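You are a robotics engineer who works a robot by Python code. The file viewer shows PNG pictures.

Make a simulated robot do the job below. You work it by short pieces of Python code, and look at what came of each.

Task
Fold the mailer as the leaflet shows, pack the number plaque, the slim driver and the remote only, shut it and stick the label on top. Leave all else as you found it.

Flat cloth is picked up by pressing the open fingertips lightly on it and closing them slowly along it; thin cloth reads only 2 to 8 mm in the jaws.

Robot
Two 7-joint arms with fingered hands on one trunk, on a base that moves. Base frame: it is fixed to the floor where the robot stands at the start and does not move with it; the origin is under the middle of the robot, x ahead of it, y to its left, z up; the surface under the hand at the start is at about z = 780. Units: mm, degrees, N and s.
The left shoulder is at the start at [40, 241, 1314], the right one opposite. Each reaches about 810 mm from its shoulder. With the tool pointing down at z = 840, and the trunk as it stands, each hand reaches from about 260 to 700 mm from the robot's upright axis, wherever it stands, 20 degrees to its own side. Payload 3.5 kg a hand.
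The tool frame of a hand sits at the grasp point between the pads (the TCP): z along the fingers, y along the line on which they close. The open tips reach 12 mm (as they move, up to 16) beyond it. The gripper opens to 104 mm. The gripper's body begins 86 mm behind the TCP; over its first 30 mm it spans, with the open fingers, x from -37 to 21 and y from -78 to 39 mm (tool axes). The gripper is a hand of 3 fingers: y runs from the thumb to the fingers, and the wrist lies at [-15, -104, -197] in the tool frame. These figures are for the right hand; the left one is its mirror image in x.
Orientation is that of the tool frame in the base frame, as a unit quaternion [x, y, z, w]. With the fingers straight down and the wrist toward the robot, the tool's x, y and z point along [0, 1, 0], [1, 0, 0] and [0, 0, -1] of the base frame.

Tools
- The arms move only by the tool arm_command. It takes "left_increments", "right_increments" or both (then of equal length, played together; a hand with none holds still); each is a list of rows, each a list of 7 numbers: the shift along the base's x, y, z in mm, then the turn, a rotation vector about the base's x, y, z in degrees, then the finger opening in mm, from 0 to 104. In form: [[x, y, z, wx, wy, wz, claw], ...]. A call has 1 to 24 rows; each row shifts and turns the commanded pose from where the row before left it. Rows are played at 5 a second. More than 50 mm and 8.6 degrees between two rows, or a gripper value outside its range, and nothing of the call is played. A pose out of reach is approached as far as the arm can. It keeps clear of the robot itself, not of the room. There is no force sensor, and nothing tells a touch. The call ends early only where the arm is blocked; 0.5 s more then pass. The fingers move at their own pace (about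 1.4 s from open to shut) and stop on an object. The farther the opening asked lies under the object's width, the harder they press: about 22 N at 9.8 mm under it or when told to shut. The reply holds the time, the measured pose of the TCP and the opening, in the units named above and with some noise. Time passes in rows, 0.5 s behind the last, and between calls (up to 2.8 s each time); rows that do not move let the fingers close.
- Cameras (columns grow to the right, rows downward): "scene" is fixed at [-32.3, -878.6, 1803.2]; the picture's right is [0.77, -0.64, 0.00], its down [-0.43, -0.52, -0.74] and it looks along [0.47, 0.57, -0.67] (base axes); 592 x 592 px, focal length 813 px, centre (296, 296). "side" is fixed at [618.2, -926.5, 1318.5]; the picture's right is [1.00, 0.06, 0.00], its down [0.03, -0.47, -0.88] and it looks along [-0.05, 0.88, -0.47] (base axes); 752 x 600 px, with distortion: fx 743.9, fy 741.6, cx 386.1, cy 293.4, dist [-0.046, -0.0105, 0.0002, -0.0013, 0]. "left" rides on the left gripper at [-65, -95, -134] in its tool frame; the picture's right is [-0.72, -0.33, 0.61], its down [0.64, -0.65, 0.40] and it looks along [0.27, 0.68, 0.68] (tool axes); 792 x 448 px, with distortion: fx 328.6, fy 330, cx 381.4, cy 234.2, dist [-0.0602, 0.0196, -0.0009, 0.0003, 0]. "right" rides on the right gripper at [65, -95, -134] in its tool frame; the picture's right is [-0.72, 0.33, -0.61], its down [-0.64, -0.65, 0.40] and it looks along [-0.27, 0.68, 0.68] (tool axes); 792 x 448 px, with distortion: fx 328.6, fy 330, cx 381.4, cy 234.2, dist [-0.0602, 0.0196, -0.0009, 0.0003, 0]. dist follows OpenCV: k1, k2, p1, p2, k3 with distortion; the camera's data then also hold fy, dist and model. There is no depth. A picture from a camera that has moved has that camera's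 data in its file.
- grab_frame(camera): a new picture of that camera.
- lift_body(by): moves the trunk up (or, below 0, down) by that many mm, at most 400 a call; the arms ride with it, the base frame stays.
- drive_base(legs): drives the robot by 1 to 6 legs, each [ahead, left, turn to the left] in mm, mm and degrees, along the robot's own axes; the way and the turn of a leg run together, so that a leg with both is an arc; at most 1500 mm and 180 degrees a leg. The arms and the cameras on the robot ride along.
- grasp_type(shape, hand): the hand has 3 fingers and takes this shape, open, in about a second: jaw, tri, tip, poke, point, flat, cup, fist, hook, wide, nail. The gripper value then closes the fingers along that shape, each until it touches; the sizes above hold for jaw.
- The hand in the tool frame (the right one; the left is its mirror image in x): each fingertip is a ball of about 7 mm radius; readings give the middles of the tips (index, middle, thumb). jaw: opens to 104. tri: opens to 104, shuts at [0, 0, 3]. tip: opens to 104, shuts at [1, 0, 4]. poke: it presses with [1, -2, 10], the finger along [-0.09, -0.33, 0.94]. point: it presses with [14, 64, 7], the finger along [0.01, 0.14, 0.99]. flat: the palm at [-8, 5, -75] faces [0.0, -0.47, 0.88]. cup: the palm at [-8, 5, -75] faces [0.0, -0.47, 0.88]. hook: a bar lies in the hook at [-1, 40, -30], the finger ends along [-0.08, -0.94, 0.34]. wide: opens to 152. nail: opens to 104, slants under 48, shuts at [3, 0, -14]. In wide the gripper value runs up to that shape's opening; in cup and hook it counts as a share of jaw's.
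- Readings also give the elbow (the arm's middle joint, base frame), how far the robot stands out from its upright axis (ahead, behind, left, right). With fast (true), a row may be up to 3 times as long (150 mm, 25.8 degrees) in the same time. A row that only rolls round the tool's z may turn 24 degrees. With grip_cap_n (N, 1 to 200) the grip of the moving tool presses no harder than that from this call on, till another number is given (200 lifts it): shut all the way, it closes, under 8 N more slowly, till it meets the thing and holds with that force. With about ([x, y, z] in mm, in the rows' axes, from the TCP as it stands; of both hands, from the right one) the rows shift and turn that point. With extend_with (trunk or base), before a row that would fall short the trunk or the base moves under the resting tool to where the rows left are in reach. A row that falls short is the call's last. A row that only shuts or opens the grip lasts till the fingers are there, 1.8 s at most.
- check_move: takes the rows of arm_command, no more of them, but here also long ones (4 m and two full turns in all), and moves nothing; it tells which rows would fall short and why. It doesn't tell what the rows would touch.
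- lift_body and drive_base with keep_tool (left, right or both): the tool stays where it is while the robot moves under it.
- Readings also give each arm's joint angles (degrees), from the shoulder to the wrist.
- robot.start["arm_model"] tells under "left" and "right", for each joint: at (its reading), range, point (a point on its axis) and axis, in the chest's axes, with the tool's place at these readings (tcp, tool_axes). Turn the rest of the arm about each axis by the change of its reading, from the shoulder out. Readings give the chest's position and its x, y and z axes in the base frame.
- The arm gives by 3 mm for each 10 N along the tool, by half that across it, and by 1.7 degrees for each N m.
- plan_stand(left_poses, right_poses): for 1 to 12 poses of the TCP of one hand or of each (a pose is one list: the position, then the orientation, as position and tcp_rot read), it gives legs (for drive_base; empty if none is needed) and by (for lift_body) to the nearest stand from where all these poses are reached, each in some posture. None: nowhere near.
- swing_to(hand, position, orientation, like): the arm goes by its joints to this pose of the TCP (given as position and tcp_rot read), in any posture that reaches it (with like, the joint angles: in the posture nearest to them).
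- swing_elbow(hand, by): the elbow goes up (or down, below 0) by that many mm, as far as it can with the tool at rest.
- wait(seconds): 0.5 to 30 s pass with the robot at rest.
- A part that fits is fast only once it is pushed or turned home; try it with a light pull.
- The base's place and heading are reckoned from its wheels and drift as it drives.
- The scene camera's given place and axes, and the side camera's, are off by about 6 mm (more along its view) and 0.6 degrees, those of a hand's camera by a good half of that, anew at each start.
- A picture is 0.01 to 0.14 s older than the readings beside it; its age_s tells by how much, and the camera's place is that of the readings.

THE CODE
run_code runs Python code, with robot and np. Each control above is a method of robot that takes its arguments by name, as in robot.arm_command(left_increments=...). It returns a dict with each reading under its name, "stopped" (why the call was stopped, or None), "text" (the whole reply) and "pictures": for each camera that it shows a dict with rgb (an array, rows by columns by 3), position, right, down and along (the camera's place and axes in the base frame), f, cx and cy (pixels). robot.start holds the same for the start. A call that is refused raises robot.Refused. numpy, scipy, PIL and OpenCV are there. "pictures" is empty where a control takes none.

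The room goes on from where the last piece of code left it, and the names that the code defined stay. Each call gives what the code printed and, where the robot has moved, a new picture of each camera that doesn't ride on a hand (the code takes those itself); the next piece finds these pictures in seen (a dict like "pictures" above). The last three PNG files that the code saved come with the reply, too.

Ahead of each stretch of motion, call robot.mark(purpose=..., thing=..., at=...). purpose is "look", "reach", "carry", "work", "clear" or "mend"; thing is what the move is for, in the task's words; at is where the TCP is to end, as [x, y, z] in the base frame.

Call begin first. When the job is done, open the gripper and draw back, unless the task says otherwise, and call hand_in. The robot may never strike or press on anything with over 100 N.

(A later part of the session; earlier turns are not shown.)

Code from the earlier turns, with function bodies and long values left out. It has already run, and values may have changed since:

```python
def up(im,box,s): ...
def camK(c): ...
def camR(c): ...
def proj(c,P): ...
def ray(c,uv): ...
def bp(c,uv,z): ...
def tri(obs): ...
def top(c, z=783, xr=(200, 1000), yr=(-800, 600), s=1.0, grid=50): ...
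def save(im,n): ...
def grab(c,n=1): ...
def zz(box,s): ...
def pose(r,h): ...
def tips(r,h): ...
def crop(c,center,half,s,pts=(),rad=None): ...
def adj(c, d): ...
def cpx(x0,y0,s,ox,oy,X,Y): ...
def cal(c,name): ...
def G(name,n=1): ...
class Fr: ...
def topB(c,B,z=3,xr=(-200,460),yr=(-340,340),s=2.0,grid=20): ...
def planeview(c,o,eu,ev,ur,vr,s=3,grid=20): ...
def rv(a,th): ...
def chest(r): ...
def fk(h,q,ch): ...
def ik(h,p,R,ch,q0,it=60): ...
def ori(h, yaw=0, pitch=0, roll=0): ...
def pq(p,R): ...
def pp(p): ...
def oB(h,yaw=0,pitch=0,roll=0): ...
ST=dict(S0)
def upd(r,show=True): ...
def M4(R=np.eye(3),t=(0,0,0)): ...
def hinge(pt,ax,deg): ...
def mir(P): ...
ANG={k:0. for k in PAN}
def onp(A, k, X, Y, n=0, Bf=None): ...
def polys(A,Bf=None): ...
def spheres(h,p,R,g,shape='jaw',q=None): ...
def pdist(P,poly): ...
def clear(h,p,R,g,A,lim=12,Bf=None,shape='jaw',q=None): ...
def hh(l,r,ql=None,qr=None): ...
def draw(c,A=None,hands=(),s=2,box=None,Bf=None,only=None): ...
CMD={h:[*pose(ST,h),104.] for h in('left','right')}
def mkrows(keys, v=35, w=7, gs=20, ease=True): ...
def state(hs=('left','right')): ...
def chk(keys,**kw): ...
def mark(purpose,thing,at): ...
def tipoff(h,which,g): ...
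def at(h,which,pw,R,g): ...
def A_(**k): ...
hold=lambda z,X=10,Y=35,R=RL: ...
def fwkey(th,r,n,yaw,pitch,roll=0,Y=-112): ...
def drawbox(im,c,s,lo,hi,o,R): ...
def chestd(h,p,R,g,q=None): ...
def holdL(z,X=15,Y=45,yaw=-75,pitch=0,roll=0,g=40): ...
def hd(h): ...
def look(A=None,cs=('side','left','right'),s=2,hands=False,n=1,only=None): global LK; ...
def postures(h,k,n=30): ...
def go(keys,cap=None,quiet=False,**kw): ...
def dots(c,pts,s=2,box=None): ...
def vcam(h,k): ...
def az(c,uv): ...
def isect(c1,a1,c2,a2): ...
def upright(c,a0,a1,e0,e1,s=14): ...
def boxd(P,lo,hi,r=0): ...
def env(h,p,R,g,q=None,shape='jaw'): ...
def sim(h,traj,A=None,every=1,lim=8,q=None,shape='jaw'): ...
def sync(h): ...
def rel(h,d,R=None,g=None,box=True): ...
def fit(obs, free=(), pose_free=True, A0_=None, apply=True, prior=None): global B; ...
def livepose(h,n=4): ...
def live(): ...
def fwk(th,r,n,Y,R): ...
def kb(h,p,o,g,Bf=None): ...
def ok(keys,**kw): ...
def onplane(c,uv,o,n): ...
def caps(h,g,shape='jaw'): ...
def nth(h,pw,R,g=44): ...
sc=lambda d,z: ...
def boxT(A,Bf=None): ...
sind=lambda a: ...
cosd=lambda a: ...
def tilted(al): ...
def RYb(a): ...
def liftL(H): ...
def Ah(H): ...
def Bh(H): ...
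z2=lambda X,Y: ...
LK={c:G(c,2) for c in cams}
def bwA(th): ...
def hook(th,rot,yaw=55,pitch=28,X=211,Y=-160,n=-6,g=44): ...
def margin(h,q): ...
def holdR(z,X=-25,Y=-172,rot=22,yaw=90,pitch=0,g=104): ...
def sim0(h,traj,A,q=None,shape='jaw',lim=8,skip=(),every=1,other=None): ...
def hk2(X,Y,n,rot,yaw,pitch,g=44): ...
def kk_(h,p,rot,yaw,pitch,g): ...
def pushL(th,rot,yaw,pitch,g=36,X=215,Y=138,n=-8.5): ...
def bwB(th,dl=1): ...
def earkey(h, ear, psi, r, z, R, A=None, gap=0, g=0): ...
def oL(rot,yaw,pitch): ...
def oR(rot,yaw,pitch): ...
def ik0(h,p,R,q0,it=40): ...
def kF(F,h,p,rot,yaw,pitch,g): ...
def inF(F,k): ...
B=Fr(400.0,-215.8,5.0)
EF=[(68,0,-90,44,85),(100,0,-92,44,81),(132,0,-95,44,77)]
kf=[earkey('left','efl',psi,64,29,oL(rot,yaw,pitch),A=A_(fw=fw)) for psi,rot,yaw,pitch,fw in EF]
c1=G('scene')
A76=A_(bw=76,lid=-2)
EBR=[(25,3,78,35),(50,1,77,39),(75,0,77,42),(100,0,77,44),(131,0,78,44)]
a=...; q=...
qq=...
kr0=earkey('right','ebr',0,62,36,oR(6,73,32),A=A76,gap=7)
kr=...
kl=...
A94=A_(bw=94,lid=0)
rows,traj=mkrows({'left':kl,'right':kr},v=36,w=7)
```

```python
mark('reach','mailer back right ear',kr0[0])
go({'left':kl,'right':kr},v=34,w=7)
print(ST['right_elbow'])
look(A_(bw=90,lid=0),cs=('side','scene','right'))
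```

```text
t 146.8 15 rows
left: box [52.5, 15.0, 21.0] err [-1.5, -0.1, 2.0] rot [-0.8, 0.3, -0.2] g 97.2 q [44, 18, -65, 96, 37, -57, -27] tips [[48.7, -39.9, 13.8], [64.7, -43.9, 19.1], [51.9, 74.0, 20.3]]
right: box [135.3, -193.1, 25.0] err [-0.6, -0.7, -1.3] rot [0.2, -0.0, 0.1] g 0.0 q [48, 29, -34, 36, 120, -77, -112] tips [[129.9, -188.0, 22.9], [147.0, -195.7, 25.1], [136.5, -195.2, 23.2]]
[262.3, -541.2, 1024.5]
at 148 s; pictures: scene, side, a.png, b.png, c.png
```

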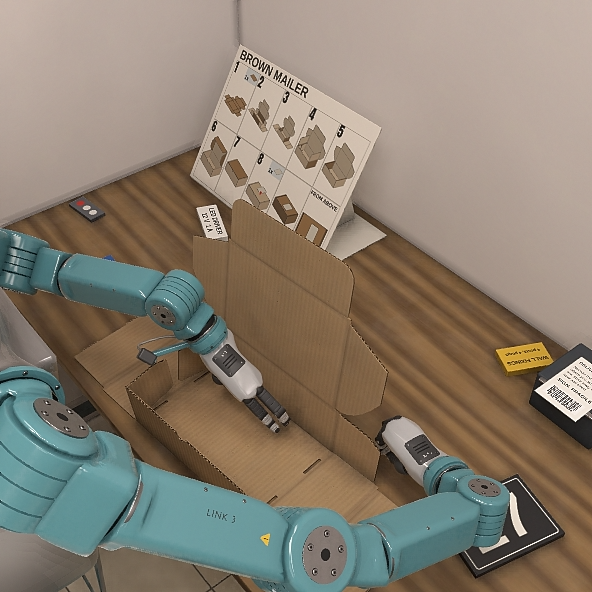

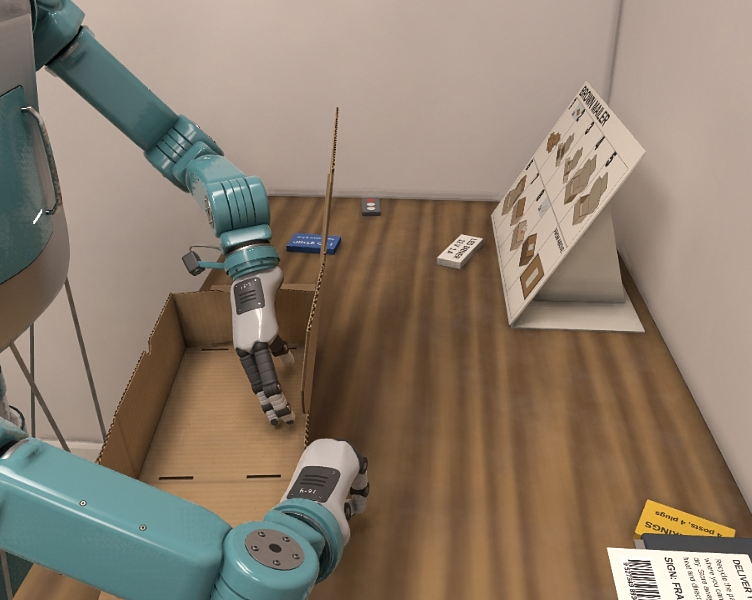

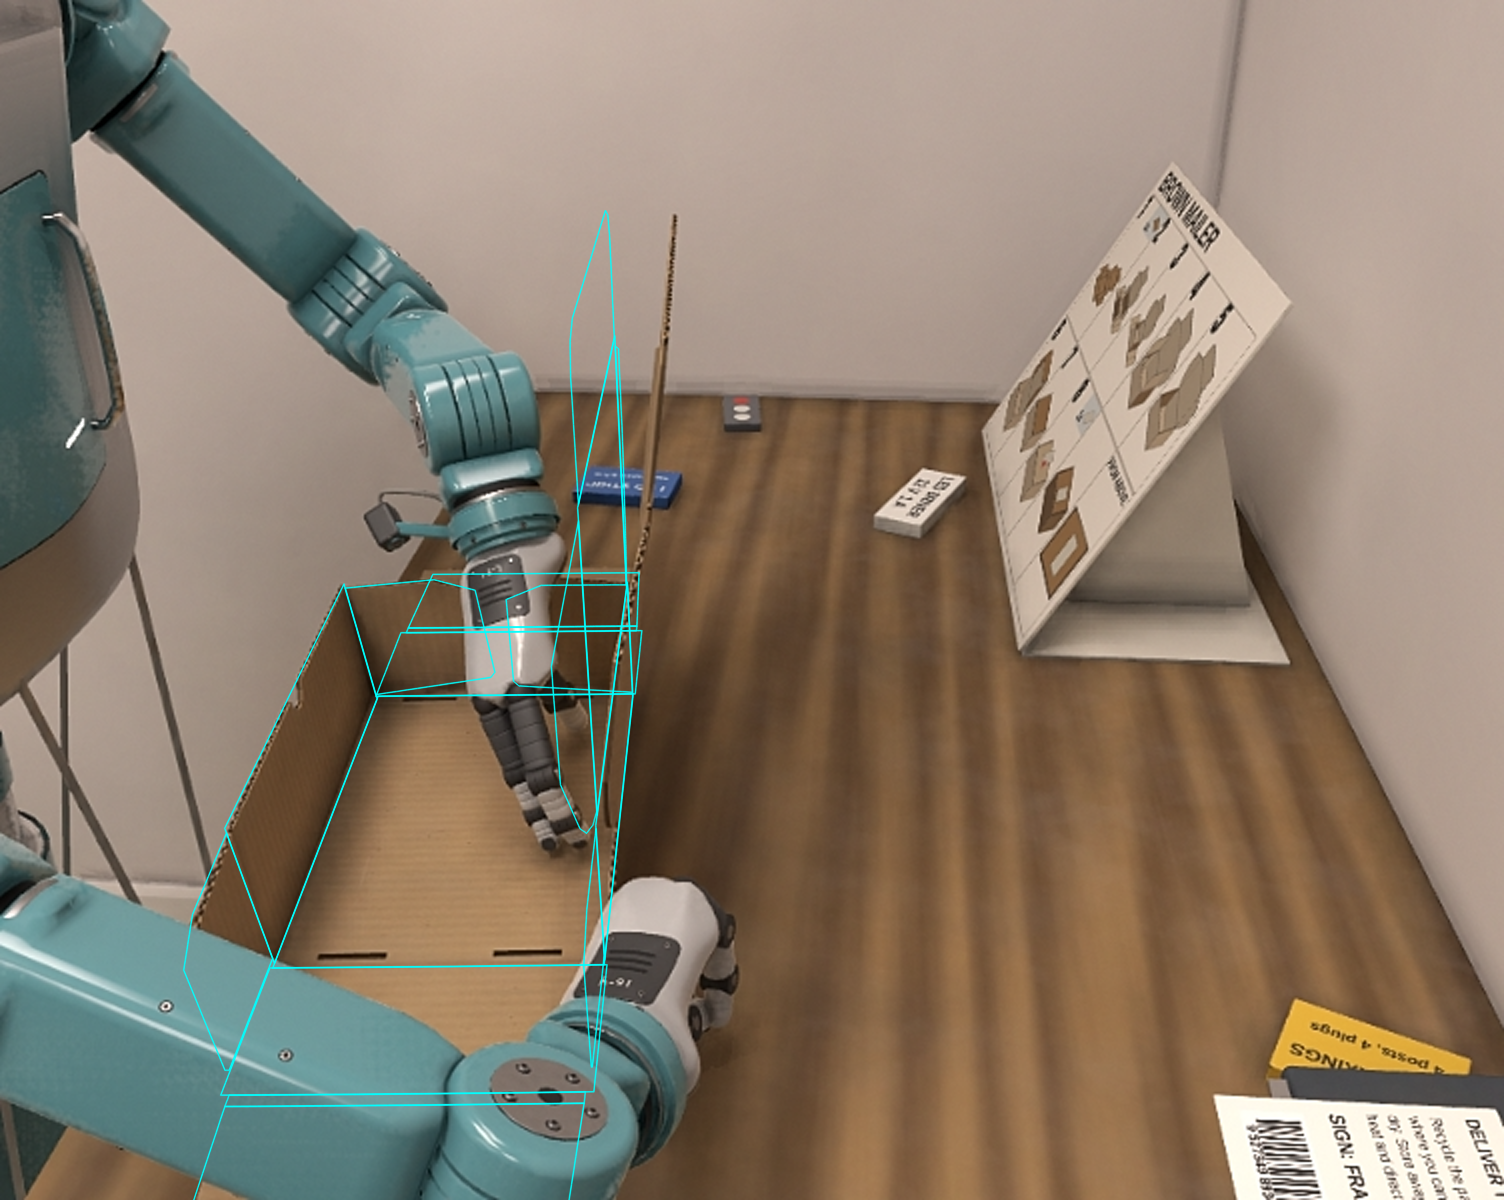

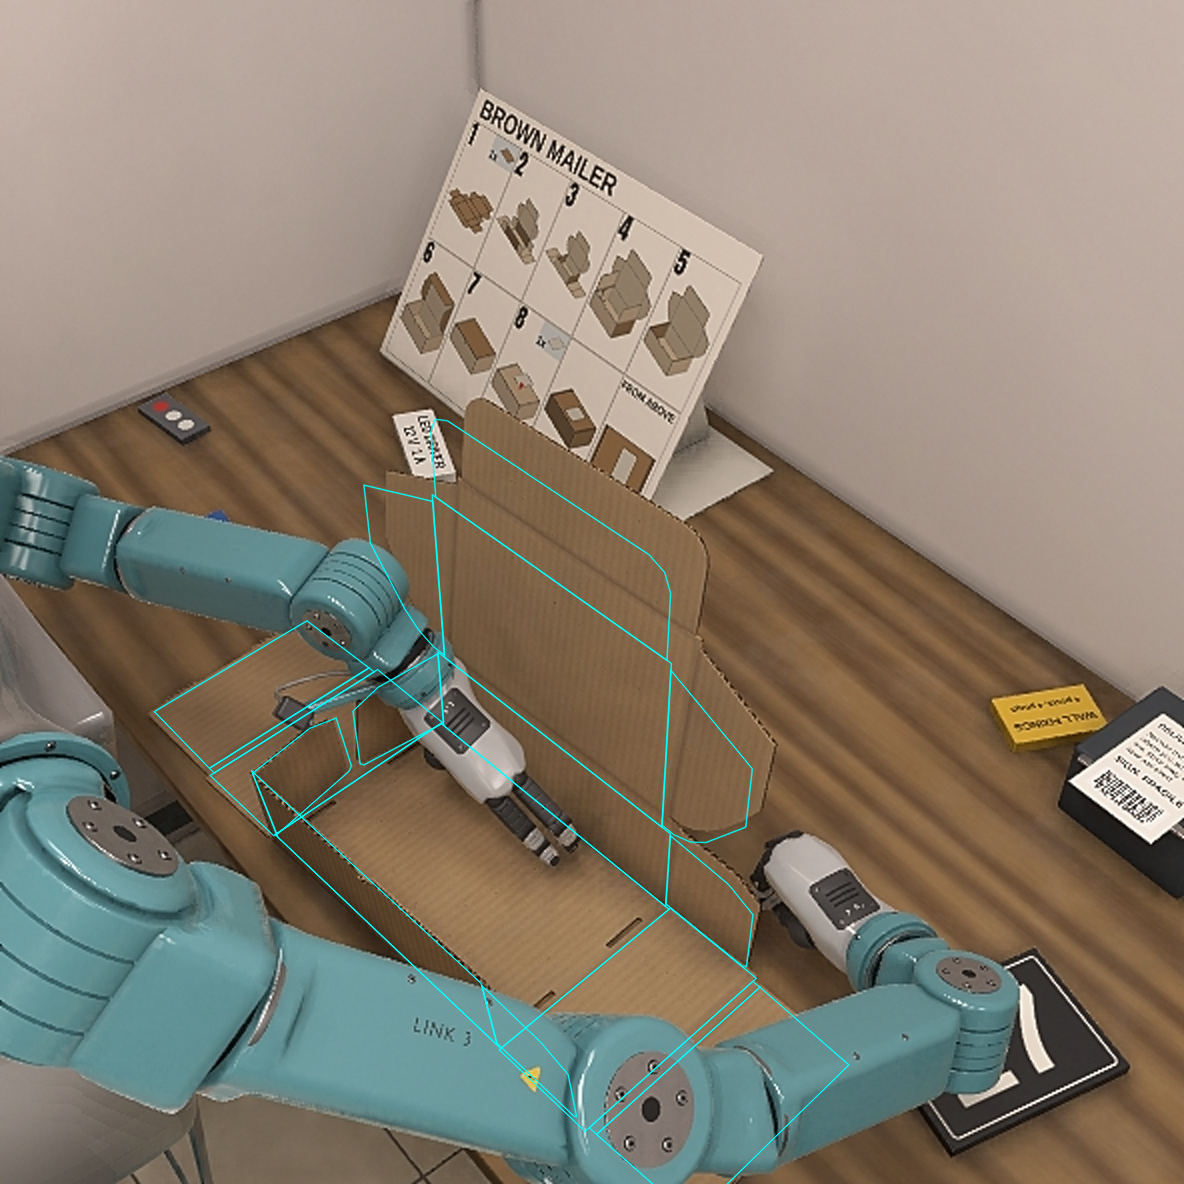

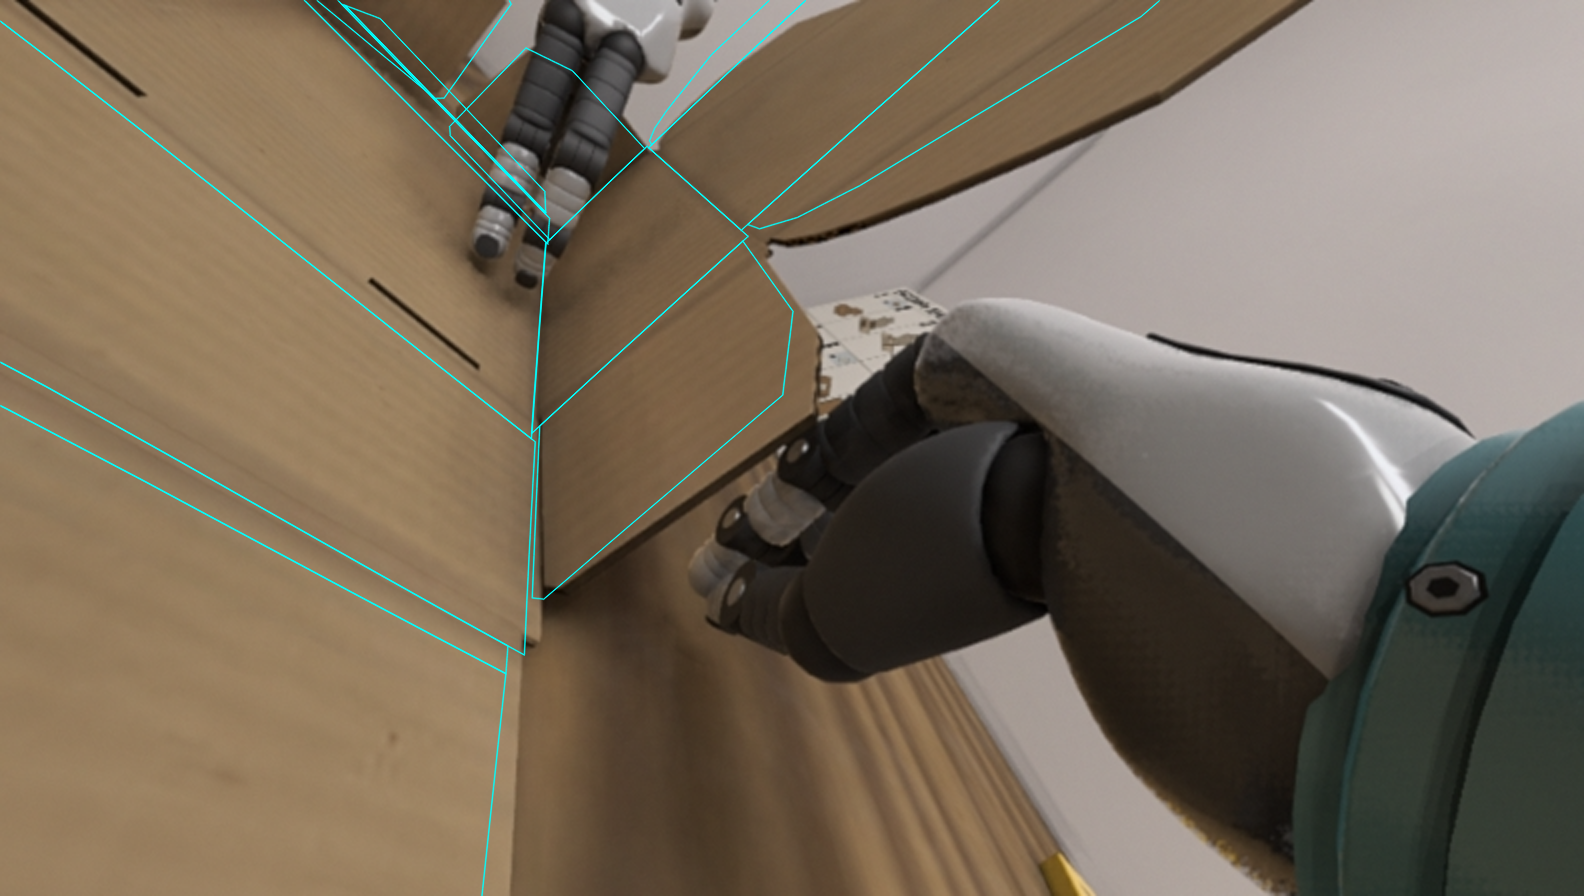

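```python
ANG.update(bw=83,lid=-1,dr=2)
A83=A_()
kl=[kF(B,'left',(54,13,12),15,-90,-2,104),kF(B,'left',(55,14,5),9,-90,-2,104),kF(B,'left',(55,15,4.5),2,-90,-2,104)]
k0=earkey('right','ebr',0,62,33,oR(5,76,33),A=A83,gap=4)
kr=[tuple(CMD['right']),tuple(CMD['right']),k0]
mark('reach','mailer base and back wall (hold them)',kl[-1][0])
go({'left':kl,'right':kr},v=10,w=6,quiet=True)
EBR=[(25,3,78,36),(50,1,77,39),(75,0,77,42),(100,0,77,44),(131,0,78,44)]
ke=[earkey('right','ebr',psi,62,32,oR(rot,yaw,pitch),A=A83) for psi,rot,yaw,pitch in EBR]
mark('work','mailer back right ear',ke[-1][0])
if ok({'right':ke[:2]},v=16): go({'right':ke[:2]},v=16)
print(ST['right_elbow'])
look(A_(ebr=50),cs=('side','scene','right'))
```

```text
t 151.4 6 rows
left: box [56.1, 14.4, 13.2] err [1.1, -0.5, 8.7] rot [-2.9, -0.4, 0.4] g 95.2 q [48, 14, -61, 81, 62, -60, -37] tips [[51.0, -45.1, 11.6], [67.8, -44.0, 9.8], [54.8, 73.3, 10.5]]
right: box [55.2, -187.3, 37.6] err [-0.3, -2.1, 0.1] rot [-0.3, -0.0, -0.1] g 0.0 q [34, 40, -33, 59, 128, -77, -106] tips [[49.1, -182.4, 35.5], [67.4, -187.7, 35.3], [55.3, -189.3, 36.2]]
[195.6, -590.2, 1006.9]
at 152 s; pictures: scene, side, a.png, b.png, c.png
```

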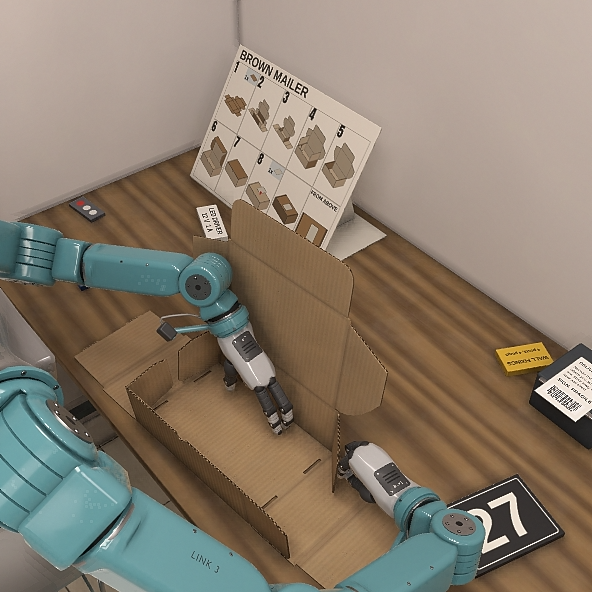

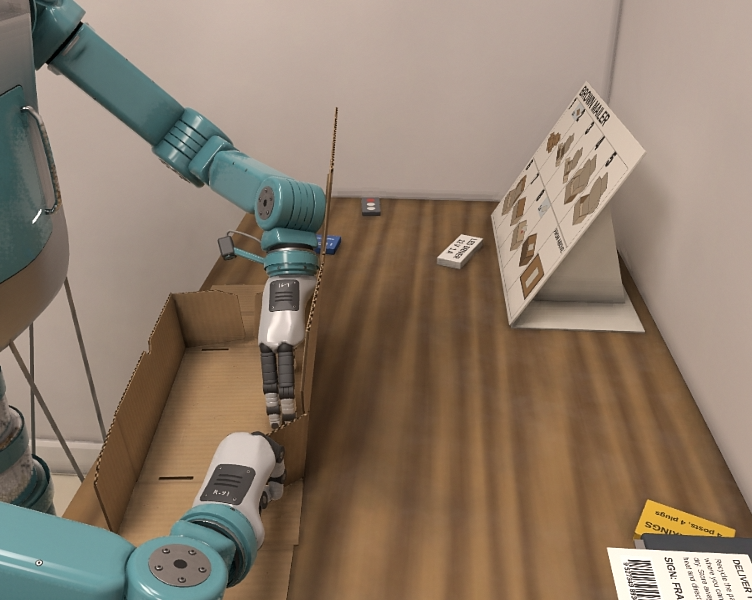

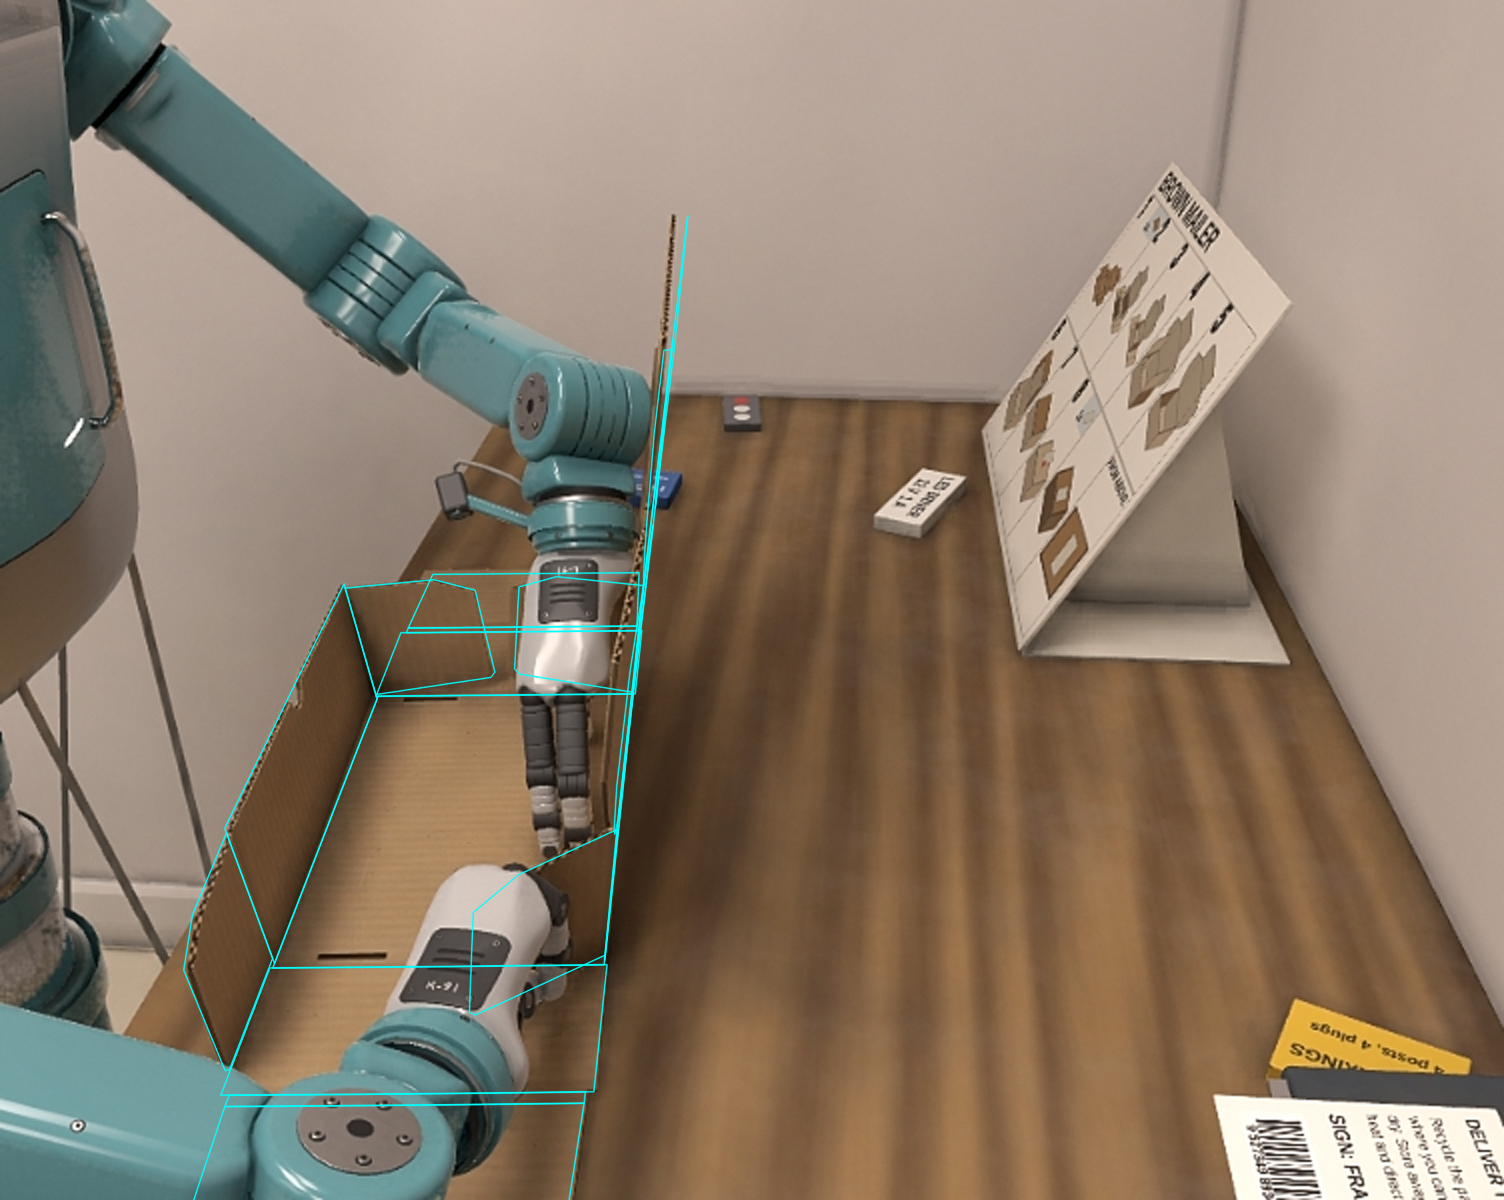

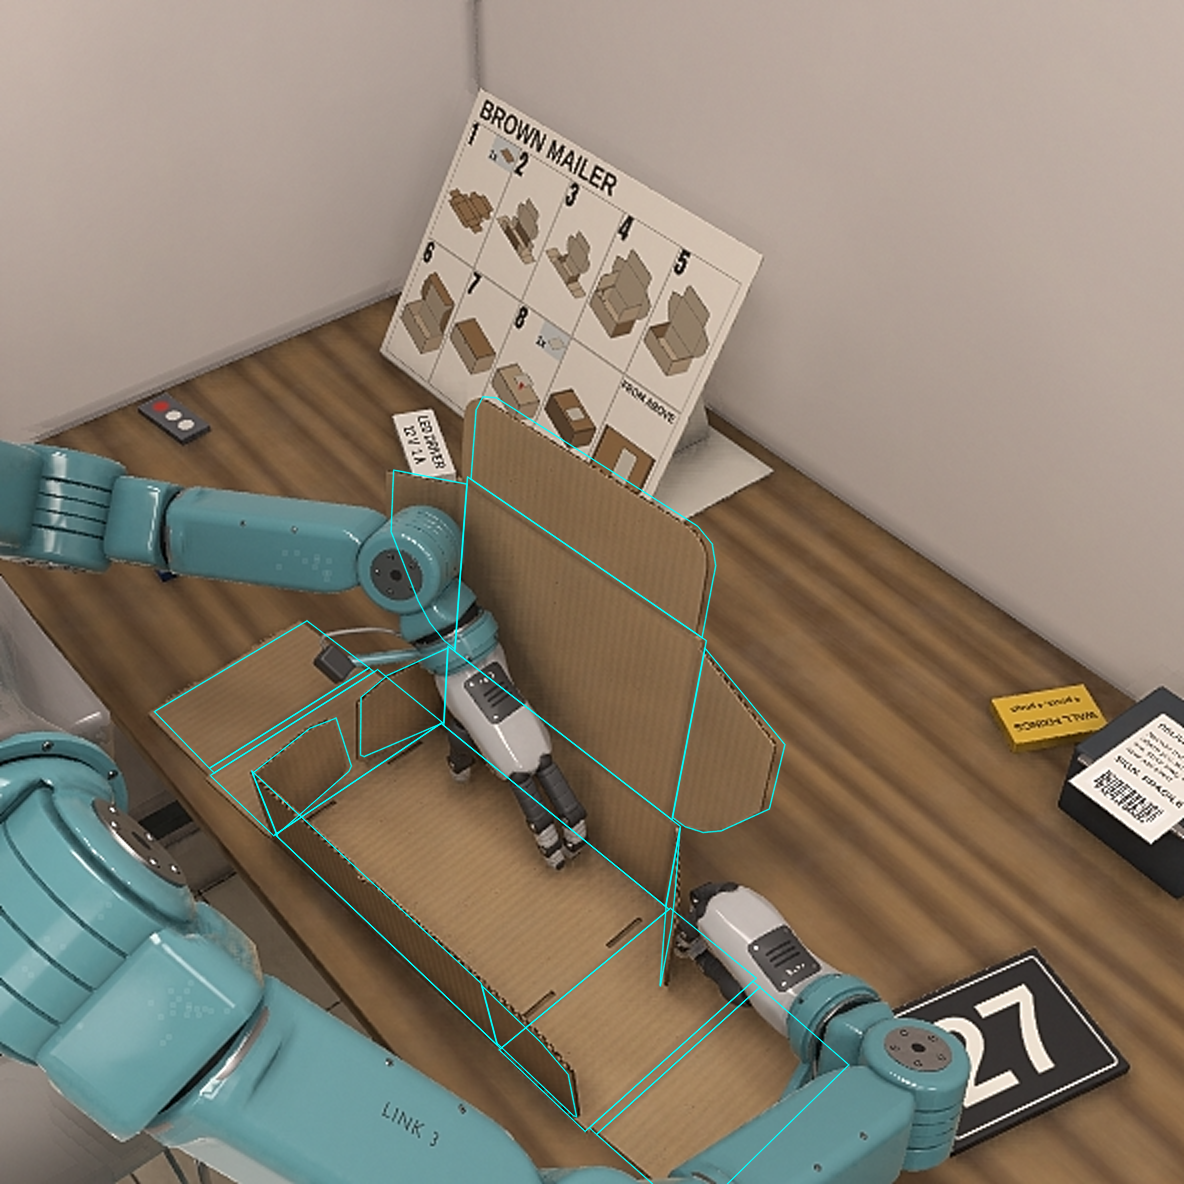

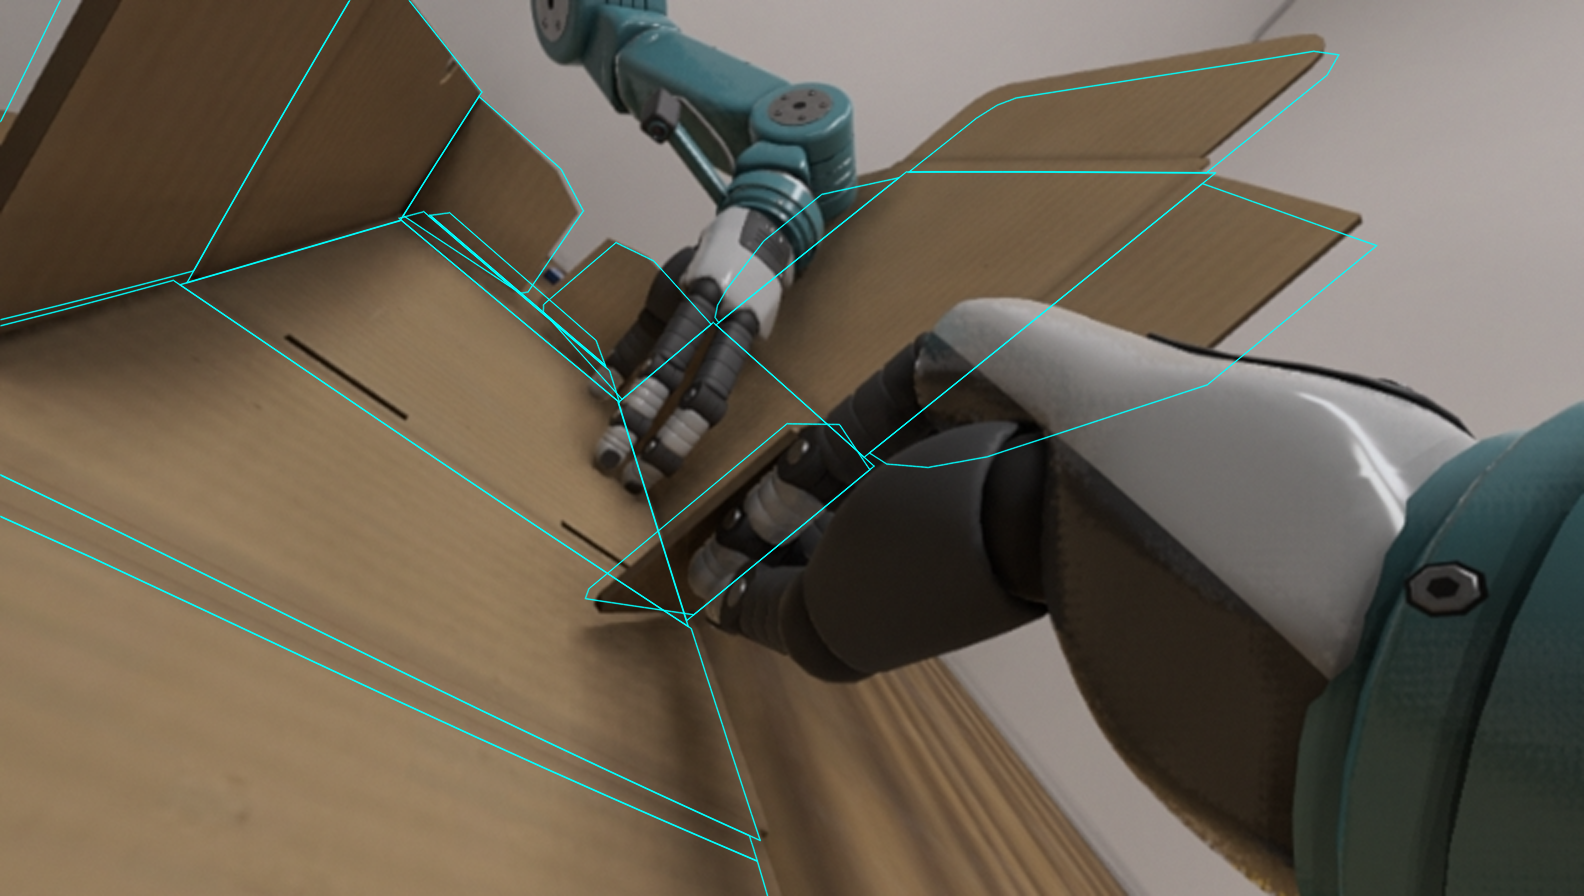

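```python
ke[-1]=earkey('right','ebr',132,62,32,oR(0,80,44),A=A83)
go({'right':ke[2:]},v=16,quiet=True); print(ST['right_elbow'])
kr=[(B.w((22,-138,44)),oR(0,83,43),0),(B.w((8,-185,44)),oR(0,88,41),0)]
mark('clear','mailer back right ear',kr[-1][0])
go({'right':kr},v=24); print(ST['right_elbow'])
look(A_(ebr=87),cs=('side','scene','right'))
EFR=[(22,-3,96,40,85),(45,0,95,41,88),(68,0,95,42,86),(100,0,95,42,83),(133,0,97,42,81)]
kf=[earkey('right','efr',psi,r_,z_,oR(rot,yaw,pitch),A=A_(fw=fw)) for (psi,rot,yaw,pitch,fw),r_,z_ in zip(EFR,(66,66,64,64,64),(26,26,28,29,29))]
k0=earkey('right','efr',0,66,26,oR(-5,97,39),gap=7)
kr=[(B.w((-35,-230,42)),oR(-1,92,40),0),(B.w((-90,-246,36)),oR(-3,95,39),0),(B.w((-126,-231,30)),oR(-5,97,39),0),k0]
rows,traj=mkrows({'right':kr+kf},v=28); q=sim0('right',traj['right'],A_(ebr=87,efr=0),lim=8,skip=('efr',))
```

```text
[174.1, -572.3, 983.5]
t 156.6 5 rows
left: box [56.0, 14.6, 13.0] err [1.0, -0.3, 8.5] rot [-2.9, -0.2, 0.3] g 94.5 q [48, 14, -61, 81, 62, -60, -37] tips [[50.7, -44.9, 11.4], [67.6, -43.8, 9.6], [56.2, 73.5, 11.0]]
right: box [9.2, -184.6, 45.9] err [1.2, 0.5, 1.9] rot [0.4, 0.0, 0.2] g 0.0 q [34, 41, -35, 59, 130, -87, -108] tips [[2.3, -180.9, 44.1], [20.5, -182.9, 43.3], [9.7, -186.5, 44.4]]
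[192.1, -594.0, 1008.7]
1 [-1, -199, 44] [33, 43, -35, 59, 131, -89, -109] 0 elb [188, -601, 1013] {} {} 
2 [-20, -219, 43] [32, 45, -35, 58, 131, -92, -111] 0 elb [182, -610, 1018] {} {} 
3 [-40, -233, 42] [30, 48, -35, 60, 132, -94, -112] 0 elb [171, -620, 1022] {} {} 
4 [-66, -243, 39] [27, 51, -34, 63, 133, -95, -113] 0 elb [155, -631, 1027] {'stub': (38, 'elbow')} {} 
5 [-92, -246, 36] [22, 54, -34, 67, 134, -94, -114] 0 elb [139, -640, 1031] {'stub': (30, 'elbow')} {} 
6 [-120, -237, 32] [18, 56, -34, 72, 134, -92, -114] 0 elb [122, -648, 1035] {'stub': (23, 'elbow')} {} 
7 [-129, -215, 26] [15, 56, -34, 77, 134, -88, -113] 0 elb [114, -647, 1032] {'stub': (17, 'elbow')} {} 
8 [-128, -197, 23] [15, 55, -35, 79, 133, -86, -112] 0 elb [113, -643, 1027] {'stub': (12, 'elbow')} {'table:thumb': 7.0} 
9 [-98, -202, 27] [20, 52, -35, 73, 133, -89, -112] 0 elb [132, -633, 1020] {'stub': (17, 'elbow')} {} 
10 [-71, -200, 28] [24, 48, -35, 69, 132, -90, -113] 0 elb [149, -622, 1014] {'stub': (24, 'elbow')} {} 
11 [-48, -188, 30] [28, 45, -36, 65, 131, -91, -112] 0 elb [166, -609, 1008] {'stub': (35, 'elbow')} {} 
12 [-33, -167, 35] [30, 43, -37, 65, 130, -89, -110] 0 elb [176, -599, 1004] {} {} 
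13 [-25, -141, 38] [30, 41, -37, 68, 129, -86, -108] 0 elb [180, -591, 999] {} {} 
14 [-27, -116, 39] [30, 40, -38, 71, 128, -83, -106] 0 elb [180, -585, 994] {} {} 
15 [-33, -100, 39] [29, 39, -39, 74, 127, -81, -104] 0 elb [179, -583, 991] {'stub': (39, 'elbow')} {}
at 158 s; pictures: scene, side, a.png, b.png, c.png
```

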